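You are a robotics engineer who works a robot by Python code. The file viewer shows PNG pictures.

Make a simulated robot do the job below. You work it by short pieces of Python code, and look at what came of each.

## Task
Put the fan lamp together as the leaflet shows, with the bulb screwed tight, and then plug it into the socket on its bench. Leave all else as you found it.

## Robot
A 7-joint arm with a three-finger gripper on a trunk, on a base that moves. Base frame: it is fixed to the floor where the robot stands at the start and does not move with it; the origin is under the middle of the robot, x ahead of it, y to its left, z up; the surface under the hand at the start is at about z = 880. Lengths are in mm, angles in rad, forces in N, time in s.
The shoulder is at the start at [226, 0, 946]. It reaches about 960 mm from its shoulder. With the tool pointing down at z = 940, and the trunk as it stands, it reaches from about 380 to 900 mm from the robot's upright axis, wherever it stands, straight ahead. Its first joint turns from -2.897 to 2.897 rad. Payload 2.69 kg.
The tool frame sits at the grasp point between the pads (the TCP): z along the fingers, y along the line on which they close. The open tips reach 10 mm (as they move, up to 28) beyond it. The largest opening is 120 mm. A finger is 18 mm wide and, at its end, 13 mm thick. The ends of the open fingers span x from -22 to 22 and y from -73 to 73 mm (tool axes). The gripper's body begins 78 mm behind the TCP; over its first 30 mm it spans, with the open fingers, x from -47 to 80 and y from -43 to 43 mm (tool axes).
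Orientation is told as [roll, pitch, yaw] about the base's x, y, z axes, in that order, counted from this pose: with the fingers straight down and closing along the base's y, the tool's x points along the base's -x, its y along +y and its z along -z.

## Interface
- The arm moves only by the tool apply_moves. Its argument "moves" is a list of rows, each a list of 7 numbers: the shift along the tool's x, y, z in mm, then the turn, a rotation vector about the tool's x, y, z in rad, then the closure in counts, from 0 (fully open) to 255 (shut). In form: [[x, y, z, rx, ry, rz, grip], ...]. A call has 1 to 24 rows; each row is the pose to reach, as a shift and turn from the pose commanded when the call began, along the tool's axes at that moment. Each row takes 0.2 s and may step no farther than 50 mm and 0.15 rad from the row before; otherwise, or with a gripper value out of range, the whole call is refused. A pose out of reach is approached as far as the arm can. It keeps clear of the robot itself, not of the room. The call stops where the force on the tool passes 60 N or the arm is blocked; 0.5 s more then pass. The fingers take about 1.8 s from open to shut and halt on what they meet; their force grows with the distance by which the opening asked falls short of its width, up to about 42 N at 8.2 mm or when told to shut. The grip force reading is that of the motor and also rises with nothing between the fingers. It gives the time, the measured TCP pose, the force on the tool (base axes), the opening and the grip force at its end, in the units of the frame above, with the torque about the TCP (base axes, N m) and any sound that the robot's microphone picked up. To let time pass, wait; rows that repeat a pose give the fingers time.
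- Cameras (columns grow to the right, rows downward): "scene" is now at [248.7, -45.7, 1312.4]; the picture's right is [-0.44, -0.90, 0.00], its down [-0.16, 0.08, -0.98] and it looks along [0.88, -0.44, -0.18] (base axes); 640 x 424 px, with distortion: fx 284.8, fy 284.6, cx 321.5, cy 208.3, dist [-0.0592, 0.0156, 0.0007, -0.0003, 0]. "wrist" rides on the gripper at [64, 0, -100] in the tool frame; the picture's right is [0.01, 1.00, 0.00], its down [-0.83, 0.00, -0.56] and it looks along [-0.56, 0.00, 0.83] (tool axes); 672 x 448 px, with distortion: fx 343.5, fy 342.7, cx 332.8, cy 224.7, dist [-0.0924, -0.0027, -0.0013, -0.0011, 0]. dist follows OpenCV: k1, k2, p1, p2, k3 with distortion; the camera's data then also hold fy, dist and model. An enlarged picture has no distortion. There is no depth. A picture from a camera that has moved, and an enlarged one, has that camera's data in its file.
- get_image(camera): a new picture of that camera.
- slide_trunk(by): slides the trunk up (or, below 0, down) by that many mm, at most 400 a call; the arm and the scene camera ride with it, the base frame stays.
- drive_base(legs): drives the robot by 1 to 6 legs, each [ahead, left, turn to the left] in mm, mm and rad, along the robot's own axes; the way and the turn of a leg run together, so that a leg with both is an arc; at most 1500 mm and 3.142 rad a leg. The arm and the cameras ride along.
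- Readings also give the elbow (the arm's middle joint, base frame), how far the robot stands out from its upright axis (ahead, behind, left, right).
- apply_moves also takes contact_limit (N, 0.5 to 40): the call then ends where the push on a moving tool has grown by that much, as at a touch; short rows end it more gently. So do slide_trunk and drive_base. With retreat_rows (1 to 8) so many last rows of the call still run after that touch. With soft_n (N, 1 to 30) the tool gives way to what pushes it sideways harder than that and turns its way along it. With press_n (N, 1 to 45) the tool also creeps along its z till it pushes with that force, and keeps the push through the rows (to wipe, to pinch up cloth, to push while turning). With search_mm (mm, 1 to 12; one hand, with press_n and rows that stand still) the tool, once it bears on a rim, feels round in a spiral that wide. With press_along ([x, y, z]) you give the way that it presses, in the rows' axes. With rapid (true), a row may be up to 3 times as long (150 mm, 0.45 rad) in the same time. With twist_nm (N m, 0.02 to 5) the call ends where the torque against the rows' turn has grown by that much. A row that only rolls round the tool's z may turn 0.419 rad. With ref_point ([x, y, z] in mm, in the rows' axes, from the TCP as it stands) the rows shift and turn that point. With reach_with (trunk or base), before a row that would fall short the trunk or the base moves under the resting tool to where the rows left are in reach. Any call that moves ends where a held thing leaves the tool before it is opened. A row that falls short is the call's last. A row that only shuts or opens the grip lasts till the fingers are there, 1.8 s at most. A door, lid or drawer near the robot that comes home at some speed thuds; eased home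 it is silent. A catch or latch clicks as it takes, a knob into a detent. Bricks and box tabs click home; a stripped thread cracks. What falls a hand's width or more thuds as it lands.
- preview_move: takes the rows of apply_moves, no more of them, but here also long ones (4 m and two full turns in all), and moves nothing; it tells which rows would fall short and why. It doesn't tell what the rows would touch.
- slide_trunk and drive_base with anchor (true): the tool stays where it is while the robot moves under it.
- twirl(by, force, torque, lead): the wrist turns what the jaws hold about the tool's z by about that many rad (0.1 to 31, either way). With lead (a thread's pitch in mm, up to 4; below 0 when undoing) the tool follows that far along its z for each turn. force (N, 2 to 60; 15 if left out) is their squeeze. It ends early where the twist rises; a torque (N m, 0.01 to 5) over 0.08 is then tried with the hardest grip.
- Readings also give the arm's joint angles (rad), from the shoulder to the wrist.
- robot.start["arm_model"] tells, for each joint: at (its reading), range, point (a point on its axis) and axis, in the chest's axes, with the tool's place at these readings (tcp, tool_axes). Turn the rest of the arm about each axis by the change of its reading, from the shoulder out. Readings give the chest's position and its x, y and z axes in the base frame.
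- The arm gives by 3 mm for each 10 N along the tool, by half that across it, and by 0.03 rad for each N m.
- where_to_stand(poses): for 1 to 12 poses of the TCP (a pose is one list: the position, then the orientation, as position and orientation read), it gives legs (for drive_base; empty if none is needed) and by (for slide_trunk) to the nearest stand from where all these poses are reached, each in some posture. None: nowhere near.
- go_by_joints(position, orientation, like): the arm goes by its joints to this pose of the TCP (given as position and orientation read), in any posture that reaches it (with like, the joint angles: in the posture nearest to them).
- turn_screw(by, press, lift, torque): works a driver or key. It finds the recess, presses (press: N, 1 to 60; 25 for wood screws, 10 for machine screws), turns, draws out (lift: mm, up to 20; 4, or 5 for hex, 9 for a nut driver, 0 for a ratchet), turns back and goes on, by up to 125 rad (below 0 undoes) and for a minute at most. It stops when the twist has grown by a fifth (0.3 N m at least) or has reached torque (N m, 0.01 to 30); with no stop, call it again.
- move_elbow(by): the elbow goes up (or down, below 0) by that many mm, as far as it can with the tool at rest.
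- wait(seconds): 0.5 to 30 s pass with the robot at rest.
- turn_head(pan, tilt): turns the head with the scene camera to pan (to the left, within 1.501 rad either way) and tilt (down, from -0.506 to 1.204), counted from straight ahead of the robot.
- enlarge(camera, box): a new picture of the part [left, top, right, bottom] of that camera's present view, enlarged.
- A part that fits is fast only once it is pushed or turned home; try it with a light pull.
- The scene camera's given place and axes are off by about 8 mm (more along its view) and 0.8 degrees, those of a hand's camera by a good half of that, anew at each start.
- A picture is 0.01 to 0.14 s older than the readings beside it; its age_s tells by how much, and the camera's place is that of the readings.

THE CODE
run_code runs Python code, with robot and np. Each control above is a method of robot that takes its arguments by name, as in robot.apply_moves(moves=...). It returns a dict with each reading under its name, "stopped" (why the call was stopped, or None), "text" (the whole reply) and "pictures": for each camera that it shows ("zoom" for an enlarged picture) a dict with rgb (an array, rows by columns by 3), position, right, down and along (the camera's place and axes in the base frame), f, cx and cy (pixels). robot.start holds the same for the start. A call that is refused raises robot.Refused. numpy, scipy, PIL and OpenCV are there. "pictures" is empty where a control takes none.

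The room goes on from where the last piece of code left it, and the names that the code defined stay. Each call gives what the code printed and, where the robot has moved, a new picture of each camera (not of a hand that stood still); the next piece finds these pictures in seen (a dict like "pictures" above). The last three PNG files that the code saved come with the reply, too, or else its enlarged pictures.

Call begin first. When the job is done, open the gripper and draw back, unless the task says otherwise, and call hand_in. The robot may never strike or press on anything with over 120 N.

Request:
begin()

```text
The code runs in /workdir/runs/start0.
t: 0.0
position: [571.9, 17.5, 1090.1]
orientation: [-0.004, -0.003, -0.001]
force: [0.3, -0.2, 0.3]
ft_torque: [-0.01, 0.0, -0.05]
finger_gap: 119.9
grasp_force: 0.0
joint angles: [-1.161, 2.114, 0.899, 1.758, 0.838, 2.011, 2.182]
elbow: [367.2, 260.9, 1151.2]
trunk travel left (down, up): [-523.0, 90.0]
robot x, y, heading: [-3.1, 1.3, 0.005]
stands out: [622.0, 306.0, 333.0, 306.0]
chest position: [126.6, -0.2, 945.3]
chest axes: [[1.0, 0.0, 0.0], [0.0, 1.0, 0.0], [0.0, 0.0, 1.0]]
head pan, tilt: [-0.457, 0.18]
at 0 s; pictures: scene, wrist
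```

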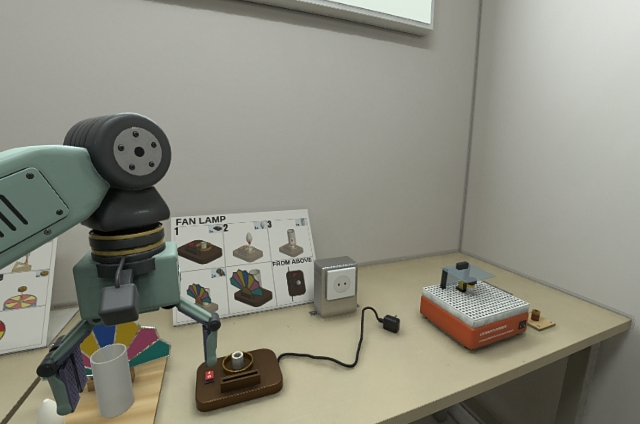

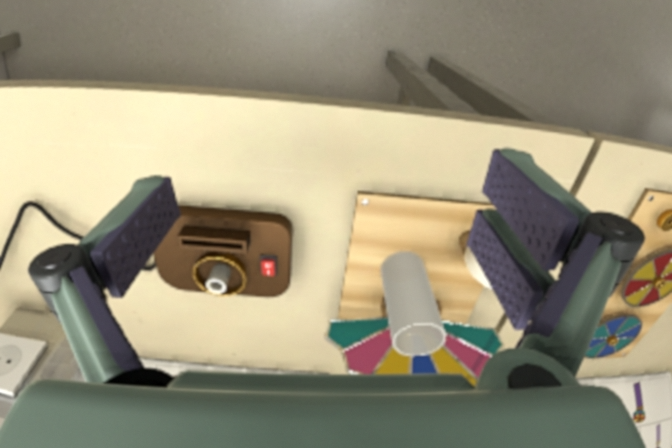

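```python
print(robot.start.keys())
print(robot.start['arm_model'])
for k,v in robot.start['pictures'].items():
    print(k,{a:b for a,b in v.items() if a!='rgb'})
r=robot.enlarge(camera='scene',box=[165,200,325,330])
print(r['text'])
r=robot.enlarge(camera='scene',box=[180,330,300,420])
r=robot.enlarge(camera='scene',box=[300,245,420,345])
```

```text
dict_keys(['stopped', 'text', 't', 'position', 'orientation', 'force', 'ft_torque', 'finger_gap', 'grasp_force', 'joint angles', 'elbow', 'trunk travel left (down, up)', 'robot x, y, heading', 'stands out', 'chest position', 'chest axes', 'head pan, tilt', 'pictures', 'arm_model'])
{'at': [-1.16117, 2.1129, 0.89954, 1.75807, 0.83776, 2.00992, 2.18096], 'range': [[-2.86234, 2.86234], [-1.15192, 2.16421], [-2.56563, 2.56563], [0.03491, 2.56563], [-2.86234, 2.86234], [-2.00713, 2.00713], [-3.00197, 3.00197]], 'point': [[100.0, 0.0, 100.0], [100.0, 0.0, 0.0], [136.9, 84.9, 55.7], [243.7, 261.5, 204.5], [318.9, 199.3, 275.1], [445.3, 17.6, 379.8], [445.5, 17.5, 309.8]], 'axis': [[0.0, 0.0, -1.0], [0.9172, -0.3983, 0.0], [0.3412, 0.7858, 0.5159], [0.7314, 0.1227, -0.6708], [0.5165, -0.742, 0.4275], [0.8203, 0.5719, 0.0015], [0.0027, -0.0012, -1.0]], 'slides': [False, False, False, False, False, False, False], 'tcp': [446.0, 17.3, 144.4], 'tool_axes': [[-1.0, 0.0013, -0.0027], [0.0013, 1.0, -0.0012], [0.0027, -0.0012, -1.0]]}
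scene {'position': array([ 248.7,  -45.7, 1312.4]), 'right': array([-0.4423, -0.8969,  0.    ]), 'down': array([-0.1605,  0.0791, -0.9839]), 'along': array([ 0.8824, -0.4352, -0.1789]), 'f': 284.8, 'cx': 321.5, 'cy': 208.3, 'fy': 284.6, 'dist': array([-0.0592,  0.0156,  0.0007, -0.0003,  0.    ]), 'model': 'radial', 'age_s': 0.047}
wrist {'position': array([ 507.6,   18.4, 1189.5]), 'right': array([-0.003 ,  1.    , -0.0017]), 'down': array([0.8299, 0.0034, 0.5579]), 'along': array([ 5.579e-01,  4.000e-04, -8.299e-01]), 'f': 343.5, 'cx': 332.8, 'cy': 224.7, 'fy': 342.7, 'dist': array([-0.0924, -0.0027, -0.0013, -0.0011,  0.    ]), 'model': 'radial', 'age_s': 0.046}
3.17 times; it has an f, cx and cy of its own
at 0 s; pictures: 002_zoom.png, 003_zoom.png, 004_zoom.png
```

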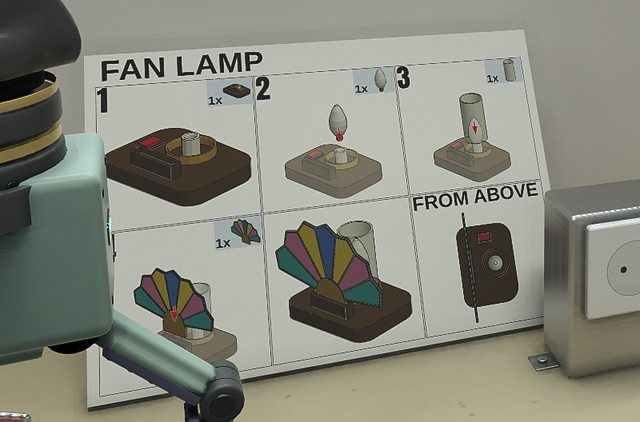

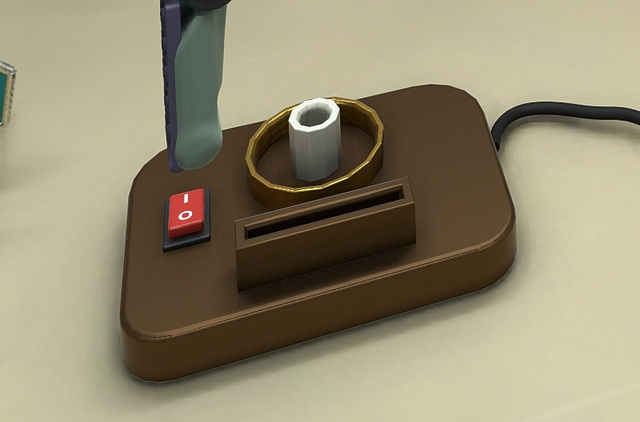

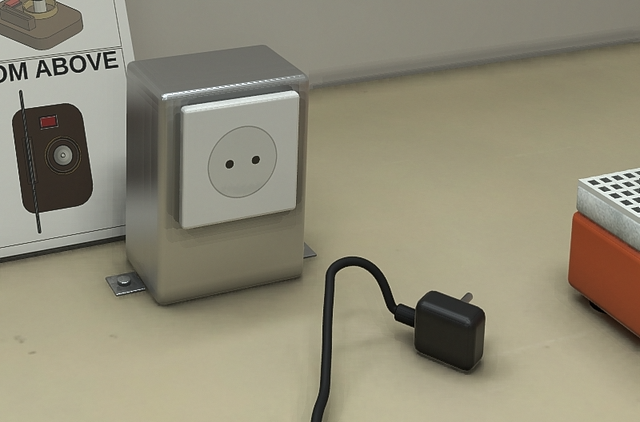

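```python
r=robot.enlarge(camera='scene',box=[220,212,320,272])
r=robot.enlarge(camera='scene',box=[222,255,322,320])
r=robot.enlarge(camera='scene',box=[170,255,250,325])
```

```text
at 0 s; pictures: 005_zoom.png, 006_zoom.png, 007_zoom.png
```

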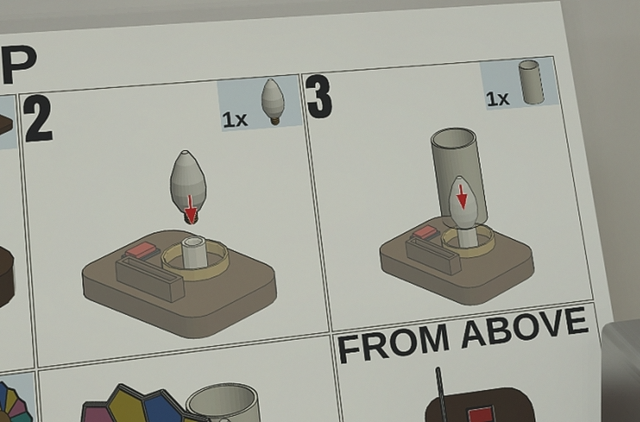

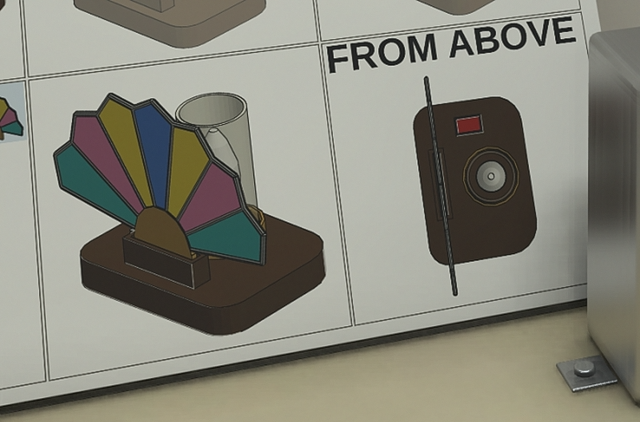

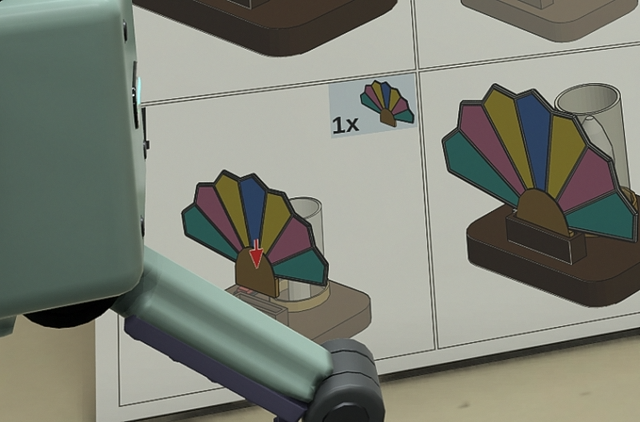

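```python
import cv2, time
from scipy.spatial.transform import Rotation as Rot
from PIL import Image
R0=np.diag([-1.,1.,-1.])
def o2R(o): return Rot.from_euler('xyz',o).as_matrix()@R0
def R2o(R): return Rot.from_matrix(R@R0).as_euler('xyz')
def ray(p,u,v):
    if 'dist' in p and p.get('dist') is not None:
        K=np.array([[p['f'],0,p['cx']],[0,p.get('fy',p['f']),p['cy']],[0,0,1.]])
        x,y=cv2.undistortPointsIter(np.array([[[u,v]]],float),K,np.array(p['dist'],float),None,None,(3,100,1e-9))[0,0]
    else:
        x,y=(u-p['cx'])/p['f'],(v-p['cy'])/p.get('fy',p['f'])
    d=np.array(p['along'])+x*np.array(p['right'])+y*np.array(p['down'])
    return np.array(p['position'],float),d/np.linalg.norm(d)
def onz(p,u,v,z):
    o,d=ray(p,u,v); return o+d*(z-o[2])/d[2]
def proj(p,X):
    X=np.atleast_2d(X)-np.array(p['position'])
    c=np.stack([X@p['right'],X@p['down'],X@p['along']],1)
    K=np.array([[p['f'],0,p['cx']],[0,p.get('fy',p['f']),p['cy']],[0,0,1.]])
    dist=np.array(p['dist'],float) if p.get('dist') is not None else np.zeros(5)
    return cv2.projectPoints(c,np.zeros(3),np.zeros(3),K,dist)[0][:,0]
def tri(obs):
    A=np.zeros((3,3));b=np.zeros(3);rs=[]
    for p,u,v in obs:
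        o,d=ray(p,u,v);M=np.eye(3)-np.outer(d,d);A+=M;b+=M@o;rs.append((o,d))
    X=np.linalg.solve(A,b)
    return X,[round(float(np.linalg.norm(np.cross(X-o,d))),2) for o,d in rs]
np.set_printoptions(precision=3,suppress=True)
S0=robot.start['pictures']['scene'];W0=robot.start['pictures']['wrist']
r=robot.turn_head(pan=0.15,tilt=0.6)
print(r['text'])
print(tri([(S0,237,355),(W0,216,284)]))
print(tri([(S0,209,376),(W0,268,268)]))
print(tri([(S0,108,353),(W0,418,339)]))
```

```text
t: 1.4
position: [571.9, 17.5, 1090.1]
orientation: [-0.004, -0.003, -0.001]
force: [0.3, 0.7, 0.7]
ft_torque: [-0.04, 0.03, 0.01]
finger_gap: 119.9
grasp_force: 0.1
joint angles: [-1.161, 2.114, 0.899, 1.758, 0.838, 2.011, 2.182]
elbow: [367.2, 260.9, 1151.2]
trunk travel left (down, up): [-523.0, 90.0]
robot x, y, heading: [-3.1, 1.3, 0.005]
stands out: [622.0, 306.0, 333.0, 306.0]
chest position: [126.6, -0.2, 945.3]
chest axes: [[1.0, 0.0, 0.0], [0.0, 1.0, 0.0], [0.0, 0.0, 1.0]]
head pan, tilt: [0.148, 0.6]
(array([ 774.928, -113.154,  916.075]), [3.48, 3.48])
(array([768.398, -57.004, 893.669]), [2.15, 2.15])
(array([ 738.606,   86.967, 1012.956]), [1.44, 1.44])
at 1 s; pictures: scene, wrist
```

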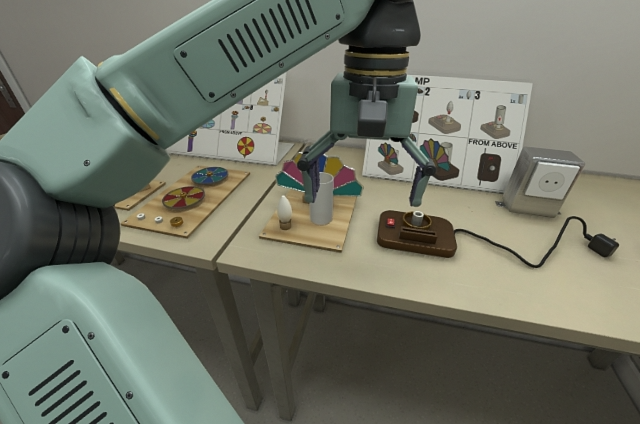

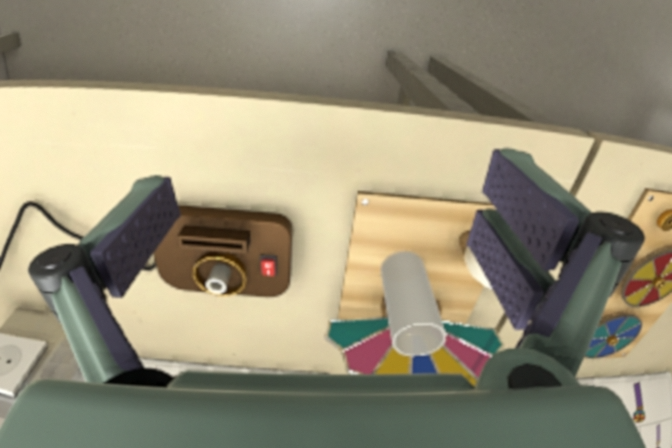

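```python
S1=seen['scene']
Z1=robot.enlarge(camera='scene',box=[240,145,390,255])['pictures']['zoom']
Z2=robot.enlarge(camera='scene',box=[365,190,475,265])['pictures']['zoom']
Z3=robot.enlarge(camera='scene',box=[495,140,635,275])['pictures']['zoom']
print({a:b for a,b in Z1.items() if a!='rgb'})
print({a:b for a,b in S1.items() if a!='rgb'})
```

```text
{'position': array([ 252. ,   14.4, 1269.6]), 'right': array([ 0.148, -0.989,  0.   ]), 'down': array([-0.559, -0.084, -0.825]), 'along': array([ 0.816,  0.122, -0.565]), 'f': 1085.0, 'cx': 345.0, 'cy': 243.2, 'age_s': 0.054}
{'position': array([ 252. ,   14.4, 1269.6]), 'right': array([ 0.148, -0.989,  0.   ]), 'down': array([-0.559, -0.084, -0.825]), 'along': array([ 0.816,  0.122, -0.565]), 'f': 284.8, 'cx': 321.5, 'cy': 208.3, 'fy': 284.6, 'dist': array([-0.059,  0.016,  0.001, -0.   ,  0.   ]), 'model': 'radial', 'age_s': 0.054}
at 1 s; pictures: 010_zoom.png, 011_zoom.png, 012_zoom.png
```

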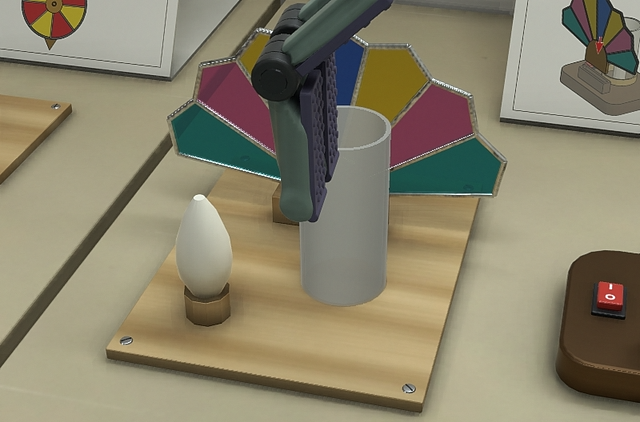

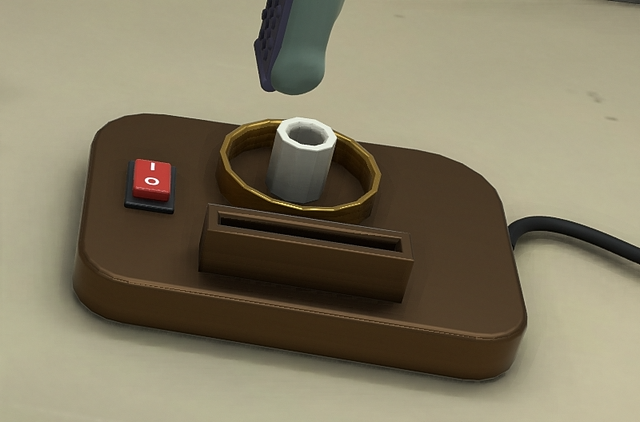

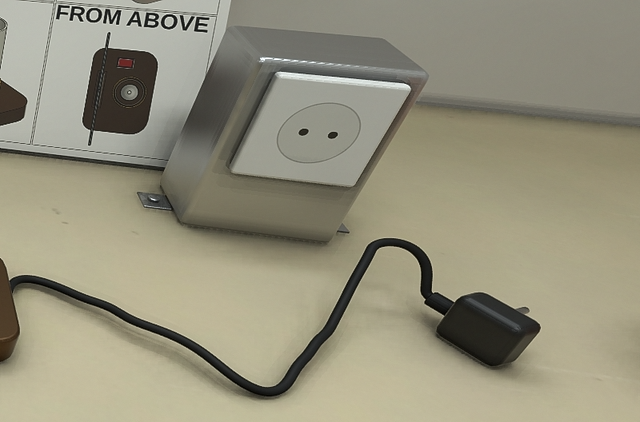

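```python
ST={'r':r,'grip':0}
def upd(r):
    ST['r']=r; return r
def cur():
    r=ST['r']; return np.array(r['position'],float),o2R(r['orientation'])
def brief(r):
    print('t',r['t'],'pos',r['position'],'ori',r['orientation'],'F',r['force'],'T',r['ft_torque'],'gap',r['finger_gap'],'gf',r['grasp_force'],'stopped',r['stopped'])
    print('   q',r['joint angles'],'elbow',r['elbow'])
    known=('t:','position','orientation','force:','ft_torque','finger_gap','grasp_force','joint angles','elbow','trunk travel','robot x','stands out','chest','head pan')
    for l in r['text'].split('\n'):
        if not l.startswith(known): print('   >',l)
def rows_to(P,R,grip=None,step=40,rstep=0.12,n=None):
    p,Rc=cur()
    if grip is None: grip=ST['grip']
    d=Rc.T@(np.array(P,float)-p); rv=Rot.from_matrix(Rc.T@R).as_rotvec()
    if n is None: n=max(1,int(np.ceil(max(np.linalg.norm(d)/step,np.linalg.norm(rv)/rstep))))
    return [[*map(float,d*i/n),*map(float,rv*i/n),grip] for i in range(1,n+1)]
def goto(P,o=None,grip=None,step=40,rstep=0.12,quiet=False,**kw):
    R=cur()[1] if o is None else (o2R(o) if np.ndim(o)==1 else o)
    if grip is not None: ST['grip']=grip
    while True:
        rows=rows_to(P,R,None,step,rstep)
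        more=len(rows)>24
        r=upd(robot.apply_moves(moves=rows[:24],**kw))
        if not more or r['stopped']: break
    if not quiet or r['stopped']: brief(r)
    return r
def prev(P,o):
    R=o2R(o) if np.ndim(o)==1 else o
    print(robot.preview_move(moves=rows_to(P,R,n=8))['text'])
VIEWS={}
def snap(name,cam='wrist',box=None):
    r=robot.get_image(camera=cam) if box is None else robot.enlarge(camera=cam,box=box)
    p=dict(r['pictures'][cam if box is None else 'zoom']); p['tcp'],p['R']=cur(); p['cam']=cam
    VIEWS[name]=p; return p
print(tri([(Z1,408,388),(W0,364.5,202)]))
print(onz(Z1,126,341,880),onz(Z1,408,388,880),onz(Z1,199,198,960))
print(tri([(Z2,305,132),(W0,216,284),(S0,237,355)]))
prev([640,110,1120],[0,0,0])
```

```text
(array([688.003,  48.635, 877.6  ]), [3.06, 3.06])
[700.17  205.921 880.   ] [684.723  45.384 880.   ] [729.891 165.405 960.   ]
(array([ 775.984, -115.154,  914.868]), [3.2, 4.4, 3.2])
would fall short: row 3, 4, 5, 6, 7, 8 (row 3: the arm would meet the robot's body; short by 18.0 mm and 0.0 rad; the last pose is in reach with the trunk moved by 50.0 mm; with reach_with the robot looks for a place from which the rows are in reach)
at 1 s; pictures: scene, wrist
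```

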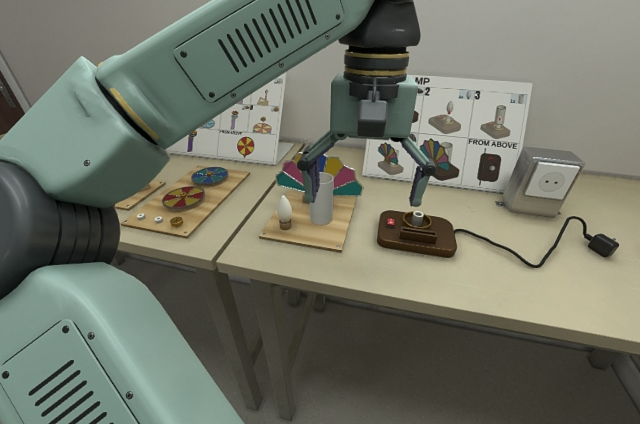

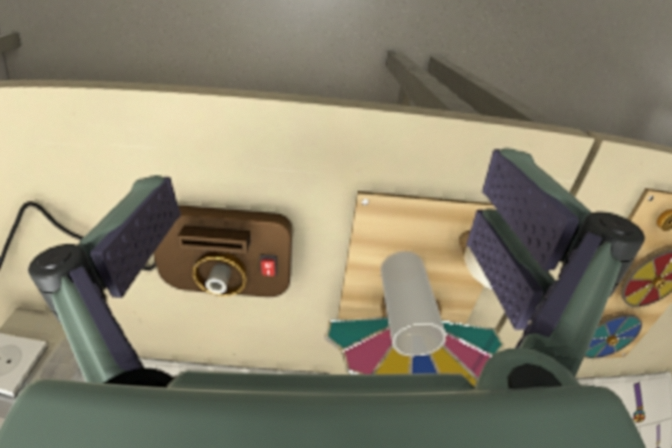

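```python
r=upd(robot.slide_trunk(by=85,anchor=True)); print(r['text'])
for P in ([640,110,1120],[700,110,1100],[680,-110,1080],[760,-110,1080],[740,-400,1080],[729,165,940],[775,-115,970],[810,-470,890]):
    print(P,end=' ');prev(P,[0,0,0])
print(onz(S1,602,246,885),onz(S1,551,184,960),onz(S1,550,217,872),onz(S1,511,211,872))
print(onz(W0,10,86,872),onz(W0,590,137,872),onz(W0,300,103,872))
```

```text
t: 3.1
position: [571.3, 17.9, 1089.3]
orientation: [-0.004, -0.003, 0.001]
force: [-0.3, -0.1, 0.8]
ft_torque: [-0.01, -0.02, 0.0]
finger_gap: 119.9
grasp_force: 0.1
joint angles: [-1.204, 1.998, 0.983, 1.977, 0.918, 1.874, 2.135]
elbow: [365.6, 286.5, 1194.9]
trunk travel left (down, up): [-608.0, 5.0]
robot x, y, heading: [-3.1, 1.3, 0.005]
stands out: [621.0, 306.0, 358.0, 306.0]
chest position: [126.1, -0.4, 1029.4]
chest axes: [[1.0, 0.0, 0.0001], [0.0, 1.0, 0.0], [-0.0001, 0.0, 1.0]]
head pan, tilt: [0.148, 0.6]
[640, 110, 1120] every row is in reach
[700, 110, 1100] every row is in reach
[680, -110, 1080] every row is in reach
[760, -110, 1080] every row is in reach
[740, -400, 1080] every row is in reach
[729, 165, 940] every row is in reach
[775, -115, 970] every row is in reach
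[810, -470, 890] would fall short: row 8 (row 8: the arm is stretched; short by 40.0 mm and 0.0 rad; no clear posture reaches the last pose from here; it does with the base 71.0 mm ahead and -71.0 to the left; it does with the tool turned by [0.0, -0.524, 0.0] rad about the base axes; with reach_with the robot looks for a place from which the rows are in reach)
[ 757.184 -501.522  885.   ] [ 874.981 -423.773  960.   ] [ 872.293 -457.899  872.   ] [ 884.882 -369.564  872.   ]
[ 559.498 -296.624  872.   ] [613.459 278.075 872.   ] [587.782 -11.585 872.   ]
at 3 s; pictures: scene, wrist
```

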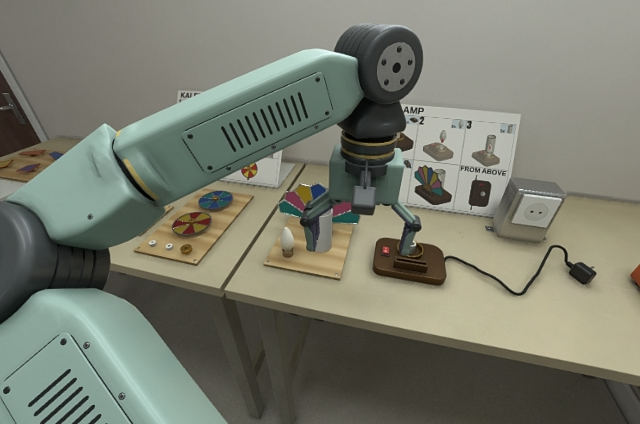

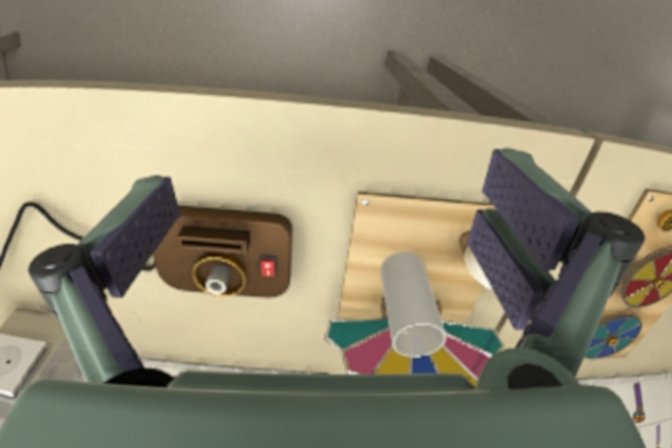

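```python
import os
def save(p,name,scale=1):
    im=Image.fromarray(p['rgb'])
    if scale!=1: im=im.resize((int(im.width*scale),int(im.height*scale)),Image.BICUBIC)
    im.save(name)
goto([670,115,1110],[0,0,0]); save(snap('a1'),'a1.png')
goto([690,0,1110],[0,0,0]); save(snap('a2'),'a2.png')
goto([690,-115,1060],[0,0,0]); save(snap('a3'),'a3.png')
```

```text
t 4.4 pos [671.3, 114.9, 1111.2] ori [-0.002, 0.003, -0.002] F [0.6, -0.6, 0.2] T [0.03, -0.02, -0.01] gap 119.9 gf 0.0 stopped None
   q [-1.127, 1.969, 1.107, 1.573, 1.127, 1.997, 2.506] elbow [393.6, 283.0, 1186.5]
   > joints allow a turn about the tool's z of: [0.349, -1.047]
t 5.4 pos [691.4, -0.2, 1110.3] ori [0.008, 0.0, 0.0] F [-0.1, 0.1, -0.2] T [-0.01, 0.0, 0.01] gap 119.9 gf 0.1 stopped None
   q [-0.899, 2.04, 1.18, 1.56, 1.079, 1.929, 2.297] elbow [446.9, 227.9, 1208.1]
   > joints allow a turn about the tool's z of: [0.698, -5.236]
t 6.6 pos [687.4, -116.7, 1059.7] ori [0.002, 0.0, 0.001] F [0.1, -0.2, -0.2] T [-0.02, 0.04, 0.01] gap 119.9 gf 0.0 stopped None
   q [-0.675, 2.019, 1.283, 1.634, 1.093, 1.803, 2.059] elbow [497.4, 174.2, 1196.2]
   > joints allow a turn about the tool's z of: [1.047, -5.061]
at 7 s; pictures: scene, wrist, a1.png, a2.png, a3.png
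```

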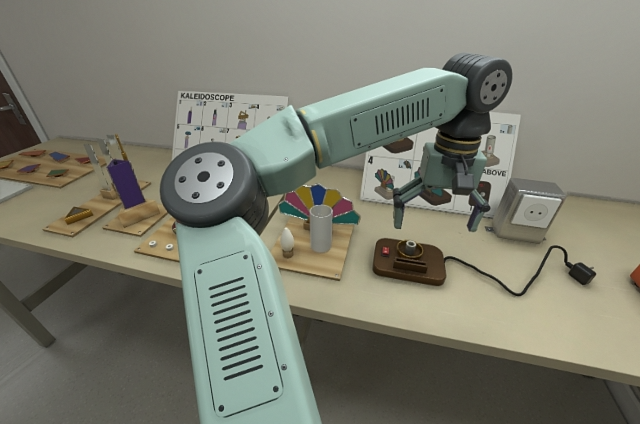

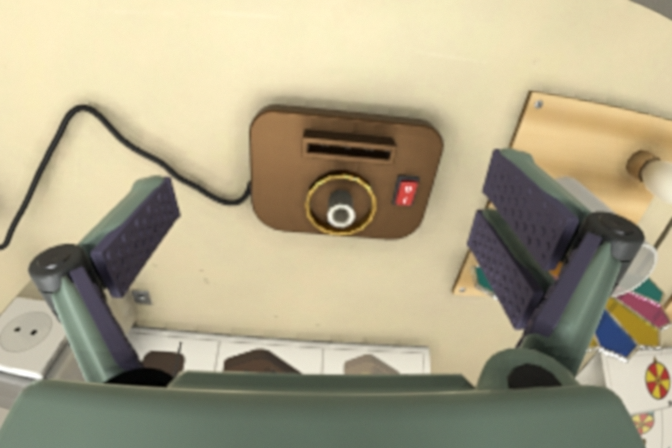

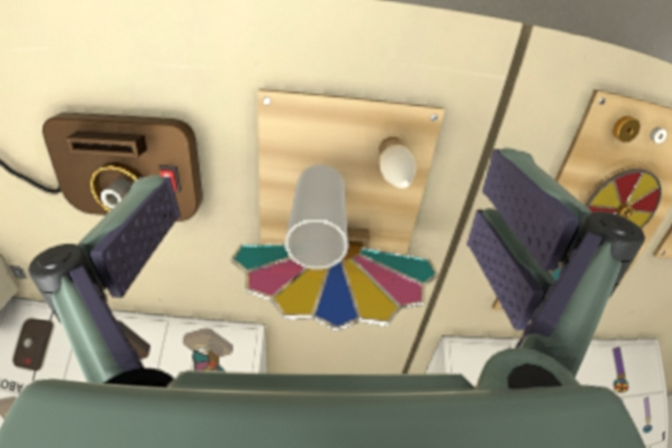

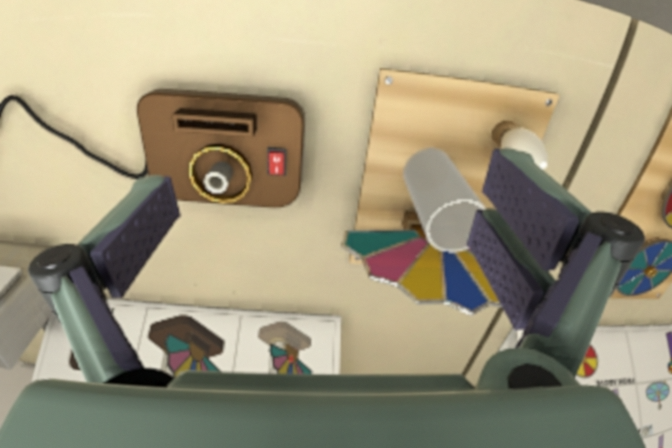

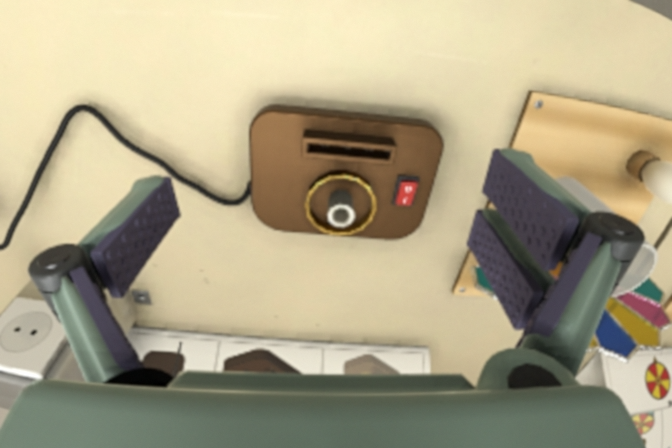

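```python
z=snap('a3z',box=[240,90,450,250]); save(z,'z.png')
Zs1=snap('s_tray','scene',[255,170,375,280]); save(Zs1,'zs.png')
goto([770,-150,1080],[0,0,1.57]); save(snap('a4'),'a4.png')
```

```text
t 9.9 pos [770.6, -148.0, 1080.0] ori [-0.006, 0.004, 1.57] F [0.0, -0.6, -0.1] T [0.02, 0.0, -0.01] gap 119.9 gf 0.0 stopped None
   q [-0.424, 2.087, 1.48, 1.211, 1.107, 1.815, 0.702] elbow [521.6, 95.1, 1209.5]
   > joints allow a turn about the tool's z of: [2.269, -3.665]
at 10 s; pictures: scene, wrist, z.png, zs.png, a4.png
```

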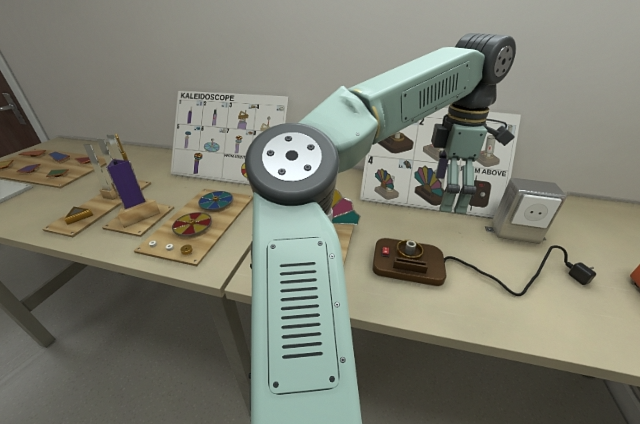

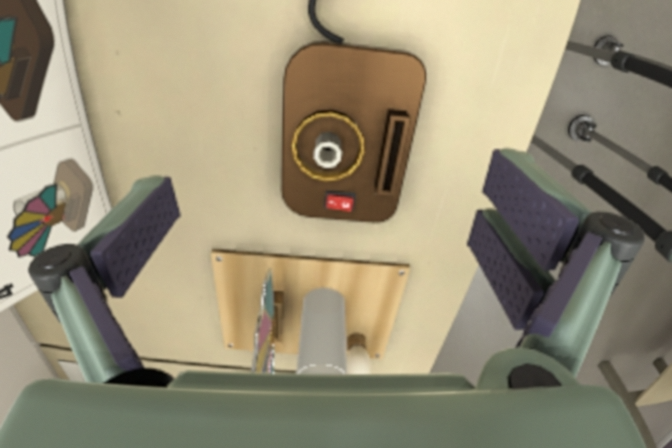

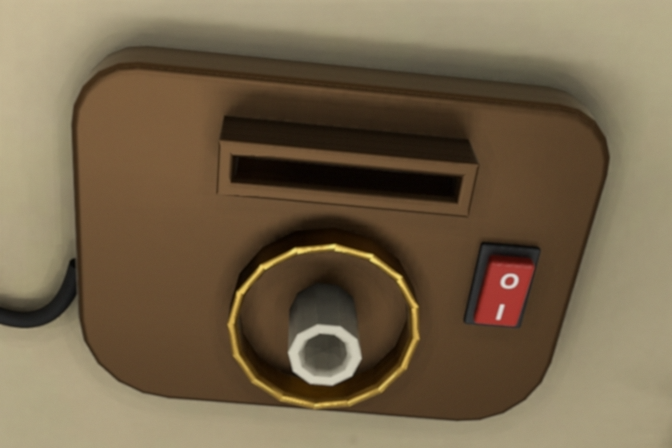

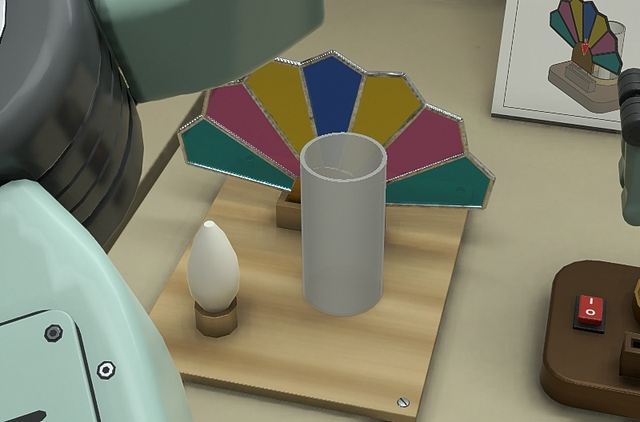

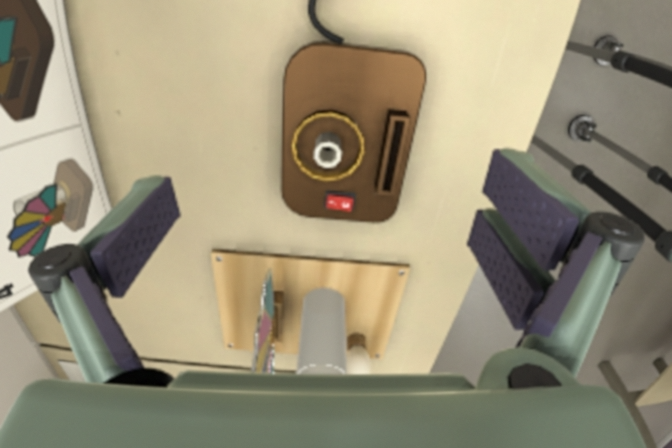

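```python
def zoom(name,X,size,cam='wrist',sv=True):
    p=robot.get_image(camera=cam)['pictures'][cam]
    u,v=proj(p,X)[0]; dist=(np.array(X)-p['position'])@p['along']
    H,W=p['rgb'].shape[:2]
    w=size*p['f']/dist; w=max(w,W/6.0); h=w*H/W
    l=min(max(0,u-w/2),W-w); t=min(max(0,v-h/2),H-h)
    z=snap(name,cam,[int(l),int(t),int(l+w),int(t+h)])
    if sv: save(z,name+'.png')
    return z
LB=np.array([762,-108,905.])
zoom('b4',LB,190)
goto([800,-115,1060],[0,0,3.0]); zoom('b5',LB,190)
goto([740,-60,1070],[0,0,1.5]);goto([730,-50,1070],[0,0,-0.9]); zoom('b6',LB,190)
```

```text
t 12.8 pos [801.1, -115.5, 1060.0] ori [0.005, 0.001, 3.003] F [-0.4, 1.3, -0.2] T [0.01, 0.02, -0.01] gap 119.9 gf 0.1 stopped None
   q [-0.443, 2.065, 1.539, 1.152, 1.122, 1.789, -0.627] elbow [527.6, 101.7, 1203.4]
   > joints allow a turn about the tool's z of: [3.665, -2.443]
t 15.7 pos [738.4, -60.6, 1071.7] ori [0.0, -0.001, 1.493] F [0.3, 0.7, 0.2] T [-0.02, -0.03, -0.03] gap 119.9 gf 0.0 stopped None
   q [-0.686, 1.965, 1.267, 1.456, 1.194, 1.897, 0.757] elbow [498.8, 181.9, 1180.0]
   > joints allow a turn about the tool's z of: [2.269, -3.84]
t 20.0 pos [730.2, -50.6, 1068.5] ori [-0.003, 0.001, -0.803] F [-0.1, 0.0, -0.9] T [-0.03, 0.04, 0.01] gap 119.9 gf 0.1 stopped None
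   q [-0.681, 1.857, 1.148, 1.494, 1.29, 1.997, 3.011] elbow [509.9, 188.4, 1146.1]
   > out of reach, approached as far as the arm can: row 20 (row 20: joint 6, 7 at its end (1 is at the shoulder); short by 1.0 mm and 0.087 rad)
   > joints allow a turn about the tool's z of: [0.0, -6.109]
at 20 s; pictures: scene, wrist, b4.png, b5.png, b6.png
```

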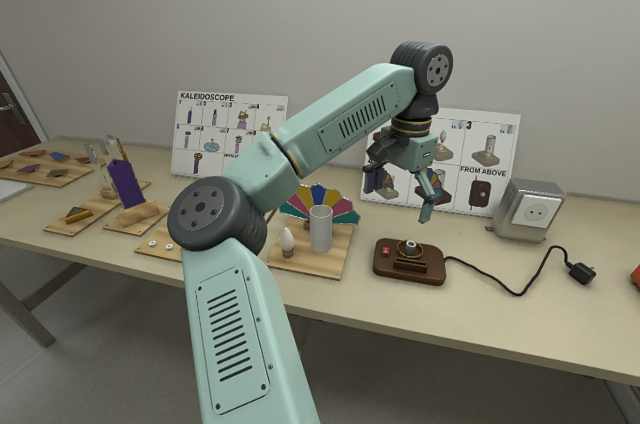

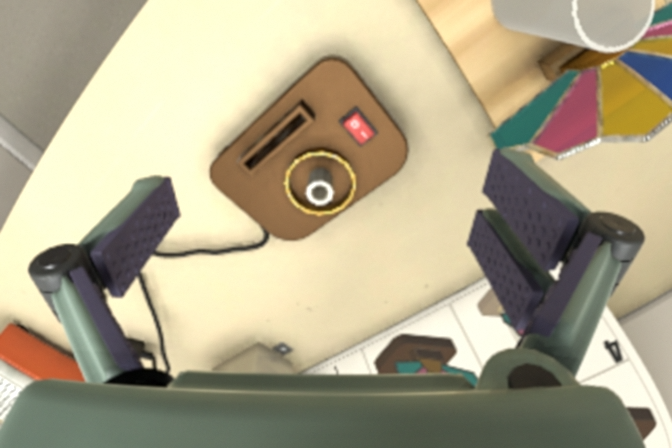

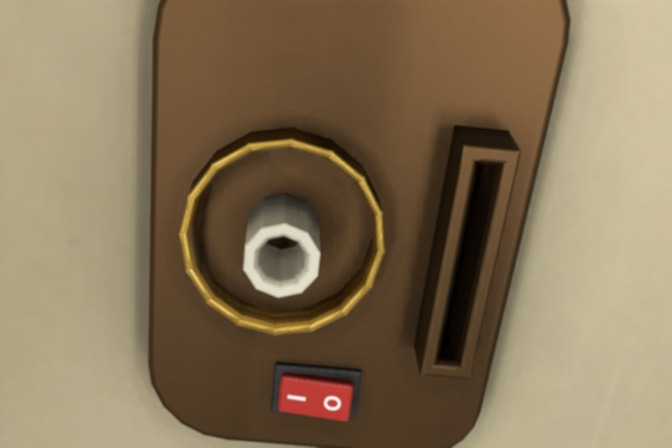

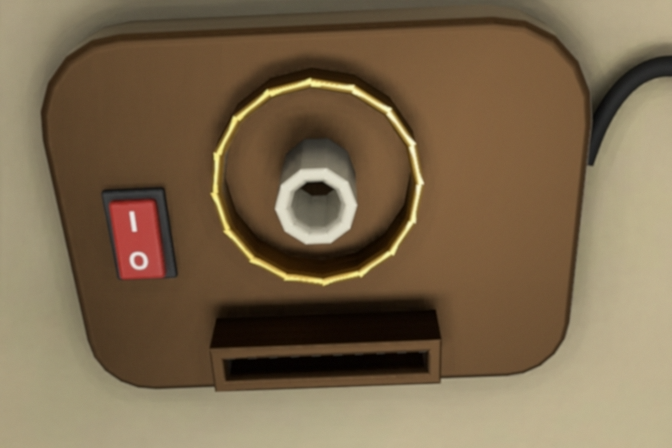

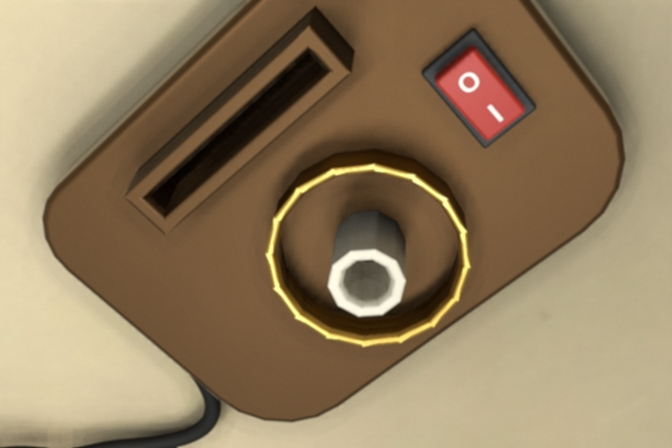

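```python
from scipy.optimize import least_squares
OBS={}
def ob(view,**pts):
    for k,v in pts.items(): OBS.setdefault(k,{})[view]=v
ob('a3z',O=(509.5,281.5),I=(500,312),H=(324.5,354.5),RC=(323.5,326),RF=(231,154.5),RB=(230,182),LF=(463,177),LB=(459,204.5))
ob('b4',O=(332.5,403.5),I=(296.5,398),H=(282,260.5),RC=(282.5,237),RF=(503,162),RB=(475,160),LF=(461,366),LB=(436,364))
ob('b5',O=(139,260.5),I=(132.5,221.5),H=(316.5,206),RC=(317,182),RF=(427,372),RB=(427,349),LF=(225,380),LB=(223,359))
ob('b6',O=(469,82),I=(495,113),H=(366.5,282.5),RC=(368,255.5),RF=(144,198),RB=(164,217),LF=(311,46),LB=(331,70))
HE=np.zeros(6)
def fix(p,he=None):
    if isinstance(p,str): p=VIEWS[p]
    if p.get('cam')!='wrist': return p
    he=HE if he is None else he
    q=dict(p);R=p['R'];dR=R@Rot.from_rotvec(he[3:]).as_matrix()@R.T
    q['position']=p['position']+R@he[:3]
    for k in('right','down','along'): q[k]=dR@p[k]
    return q
def T(name,he=None): return tri([(fix(v,he),*uv) for v,uv in OBS[name].items()])
def bundle(names):
    X0=np.array([T(n)[0] for n in names])
    def res(x):
        he=x[:6]*[1,1,1,1e-3,1e-3,1e-3];out=[]
        cams={}
        for i,n in enumerate(names):
            for v,uv in OBS[n].items():
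                if v not in cams: cams[v]=fix(v,he)
                c=cams[v];X=x[6+3*i:9+3*i]
                e=(proj(c,X)[0]-uv)/c['f']*np.linalg.norm(X-c['position'])
                out+=list(e/0.4)
        out+=list(x[:3]/3)+list(x[3:6]/6)
        return np.array(out)
    s=least_squares(res,np.r_[HE*[1,1,1,1e3,1e3,1e3],X0.ravel()])
    cov=np.linalg.inv(s.jac.T@s.jac)
    print('he',s.x[:6],'sd',np.sqrt(np.diag(cov))[:6],'rms mm',0.4*np.sqrt(np.mean(s.fun[:-6]**2)))
    return s.x[:6]*[1,1,1,1e-3,1e-3,1e-3]
for n in OBS: print(n,T(n))
HE=bundle(list(OBS))
for n in OBS: print(n,T(n))
```

```text
O (array([759.626, -50.466, 904.156]), [1.52, 1.61, 2.54, 2.47])
I (array([771.299, -51.565, 902.687]), [1.66, 1.66, 2.79, 2.54])
H (array([ 775.474, -106.734,  921.25 ]), [1.81, 1.79, 2.74, 2.49])
RC (array([ 775.752, -106.838,  903.866]), [1.61, 1.59, 3.0, 2.75])
RF (array([ 715.72 , -132.491,  915.171]), [2.2, 1.7, 3.19, 2.39])
RB (array([ 723.409, -133.13 ,  915.058]), [2.09, 1.7, 3.24, 2.75])
LF (array([721.511, -69.979, 915.097]), [1.59, 1.14, 2.77, 2.29])
LB (array([729.208, -70.769, 915.581]), [1.18, 1.17, 2.55, 2.44])
he [-3.158  3.202  2.017  2.215  6.773  3.856] sd [1.237 1.106 2.963 3.478 4.225 3.71 ] rms mm 0.4419720902589796
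O (array([759.435, -50.683, 904.337]), [0.48, 0.5, 0.42, 0.51])
I (array([770.949, -51.781, 902.825]), [0.59, 0.43, 0.42, 0.6])
H (array([ 774.935, -106.298,  921.456]), [0.59, 0.68, 0.48, 0.5])
RC (array([ 775.237, -106.42 ,  904.033]), [0.47, 0.58, 0.7, 0.72])
RF (array([ 716.017, -131.654,  915.457]), [0.65, 0.62, 0.82, 0.67])
RB (array([ 723.594, -132.296,  915.353]), [0.5, 0.78, 1.04, 0.75])
LF (array([721.832, -69.921, 915.354]), [0.2, 0.72, 0.55, 0.48])
LB (array([729.415, -70.717, 915.848]), [0.48, 0.63, 0.57, 0.44])
at 20 s; pictures: none, as the robot has not moved
```

```python
goto([740,-105,1000],[0,0,0]); zoom('b7',LB,170)
goto([740,-190,1000],[0.5,0,0]); zoom('b8',LB,170)
goto([670,-120,990],[0,-0.45,0]); zoom('b9',LB,170)
```

```text
t 21.9 pos [740.3, -104.9, 999.5] ori [0.003, 0.0, -0.003] F [0.4, -0.3, -1.3] T [0.0, -0.01, -0.01] gap 119.9 gf 0.1 stopped None
   q [-0.618, 1.878, 1.349, 1.55, 1.264, 1.794, 2.145] elbow [523.5, 169.0, 1144.6]
   > joints allow a turn about the tool's z of: [0.873, -5.236]
t 23.3 pos [740.2, -190.4, 1002.5] ori [0.504, 0.003, 0.004] F [0.6, 0.2, -1.1] T [0.03, -0.01, -0.03] gap 119.9 gf 0.0 stopped None
   q [-0.117, 2.044, 1.73, 1.26, 1.314, 2.023, 2.091] elbow [552.8, 1.6, 1189.1]
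   > joints allow a turn about the tool's z of: [0.873, -5.061]
t 24.9 pos [670.9, -119.8, 987.8] ori [-0.009, -0.46, 0.002] F [-0.7, 0.9, 0.8] T [0.0, 0.0, 0.02] gap 119.9 gf 0.0 stopped None
   q [-0.845, 1.901, 1.237, 2.175, 1.562, 1.553, 1.751] elbow [475.3, 230.1, 1158.5]
   > joints allow a turn about the tool's z of: [1.222, -4.712]
at 25 s; pictures: scene, wrist, b7.png, b8.png, b9.png
```

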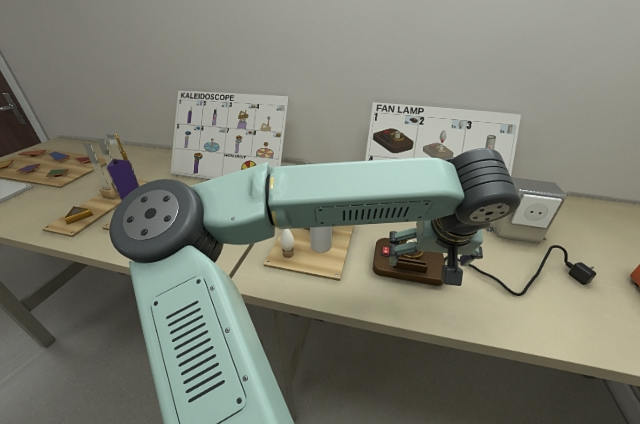

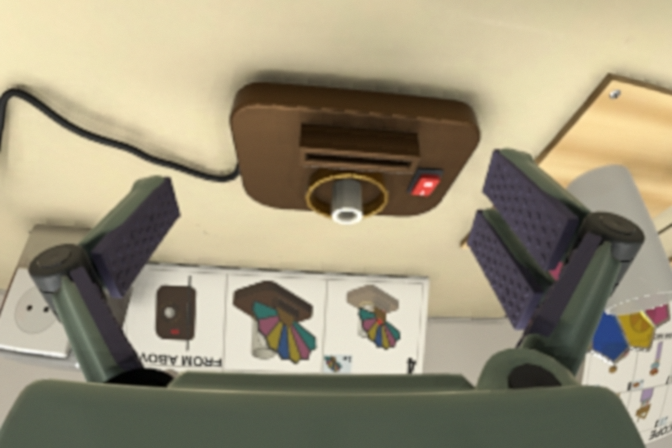

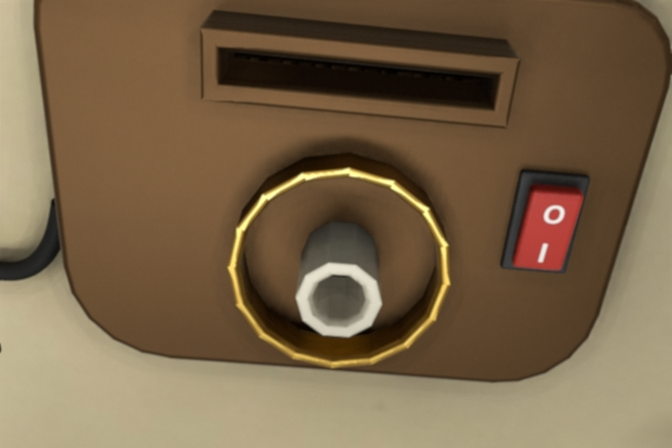

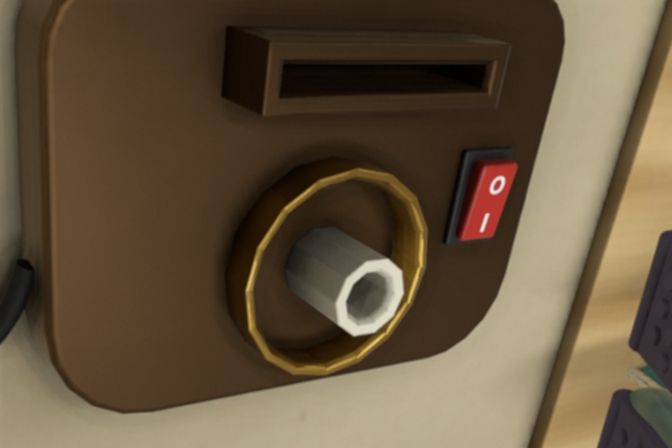

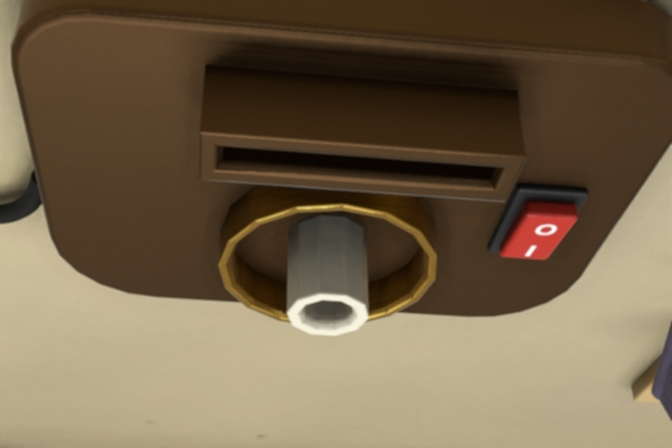

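```python
ob('b7',O=(554,214.5),I=(543,252.5),H=(339,299.5),RC=(340,267.5),RF=(218,47),RB=(218,86),LF=(502,72),LB=(495,110))
ob('b8',O=(497.5,185.5),I=(484.5,222.5),H=(369.5,297),RC=(336.5,272),RF=(283,60),RB=(279,98),LF=(496,60),LB=(489,95))
ob('b9',O=(546,230),I=(531,251),H=(328,314),RC=(328,264),RF=(217,145.5),RB=(216,168),LF=(504,167),LB=(495,188))
HE=bundle(list(OBS))
for n in OBS: print(n,T(n))
goto([670,-100,1090],[0,0,0],quiet=True)
goto([660,140,1080],[0,-0.15,0]); zoom('c1',[745,130,950],300); zoom('c1b',[722,172,920],110)
```

```text
he [-3.353  1.047 -6.62  -0.389 11.258 -9.688] sd [0.489 0.445 1.031 1.717 1.67  2.259] rms mm 0.56208695768157
O (array([758.701, -50.327, 910.177]), [0.67, 0.38, 0.45, 0.79, 0.68, 0.44, 0.79])
I (array([770.289, -51.257, 908.546]), [0.59, 0.26, 0.58, 0.93, 0.69, 0.5, 0.79])
H (array([ 775.112, -106.22 ,  927.16 ]), [0.47, 0.72, 0.32, 0.84, 0.81, 0.56, 0.85])
RC (array([ 775.087, -106.143,  910.289]), [0.48, 0.12, 1.06, 0.91, 1.25, 0.51, 1.04])
RF (array([ 716.119, -132.544,  921.713]), [0.55, 0.65, 1.0, 0.69, 0.87, 0.43, 1.06])
RB (array([ 723.869, -133.139,  921.58 ]), [0.52, 0.9, 1.11, 0.7, 0.66, 0.47, 1.05])
LF (array([721.076, -70.244, 921.662]), [0.55, 0.79, 0.77, 0.68, 1.19, 0.4, 1.13])
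LB (array([728.85 , -70.883, 921.829]), [0.9, 0.89, 0.44, 0.7, 0.91, 0.46, 0.74])
t 28.0 pos [658.1, 139.0, 1080.6] ori [-0.001, -0.157, -0.001] F [-0.1, -0.4, 0.4] T [-0.02, -0.02, 0.02] gap 119.9 gf 0.0 stopped None
   q [-1.297, 1.885, 1.056, 1.789, 1.216, 1.845, 2.505] elbow [346.7, 317.1, 1156.9]
   > joints allow a turn about the tool's z of: [0.524, -0.873]
at 28 s; pictures: scene, wrist, c1.png, c1b.png
```

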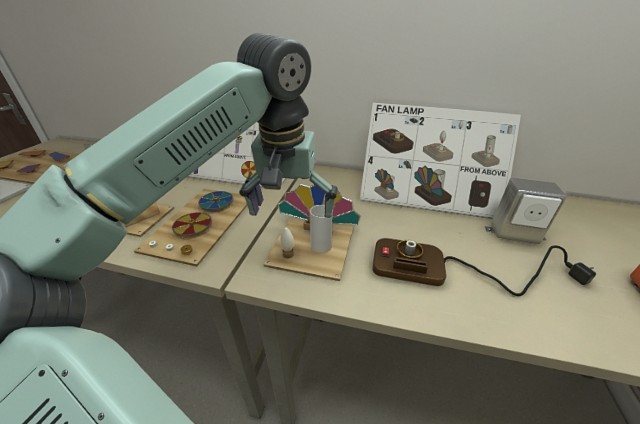

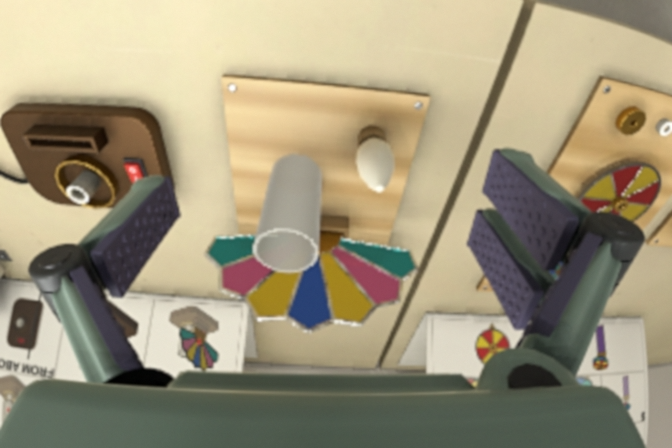

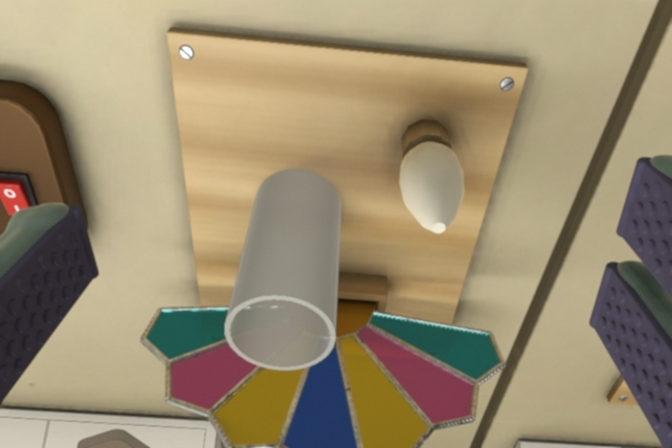

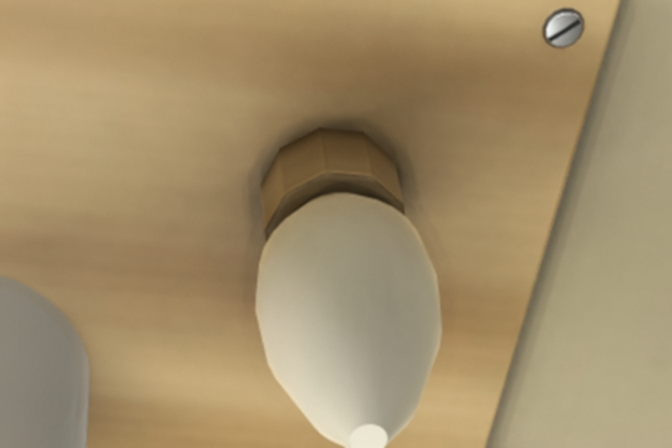

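```python
zoom('c1c',[790,130,990],260)
goto([740,170,1100],[0,0,0.9],quiet=True)
goto([760,110,1100],[0,0,1.5]); zoom('c2',[770,130,950],300)
goto([800,140,1100],[0,0,2.8]); zoom('c3',[760,130,950],300)
```

```text
t 31.4 pos [760.0, 110.5, 1099.2] ori [-0.006, -0.004, 1.497] F [-0.6, 1.0, 0.4] T [-0.01, -0.02, 0.0] gap 119.9 gf 0.0 stopped None
   q [-0.935, 2.103, 1.414, 1.265, 1.096, 1.852, 1.203] elbow [438.8, 227.8, 1218.5]
   > joints allow a turn about the tool's z of: [1.745, -4.189]
t 34.0 pos [798.6, 138.3, 1100.1] ori [0.0, 0.002, 2.797] F [-0.2, 1.4, -0.4] T [-0.02, -0.01, 0.02] gap 119.9 gf 0.1 stopped None
   q [-0.819, 2.128, 1.578, 1.016, 1.079, 1.848, 0.079] elbow [460.3, 199.7, 1221.8]
   > joints allow a turn about the tool's z of: [2.967, -2.967]
at 34 s; pictures: scene, wrist, c1c.png, c2.png, c3.png
```

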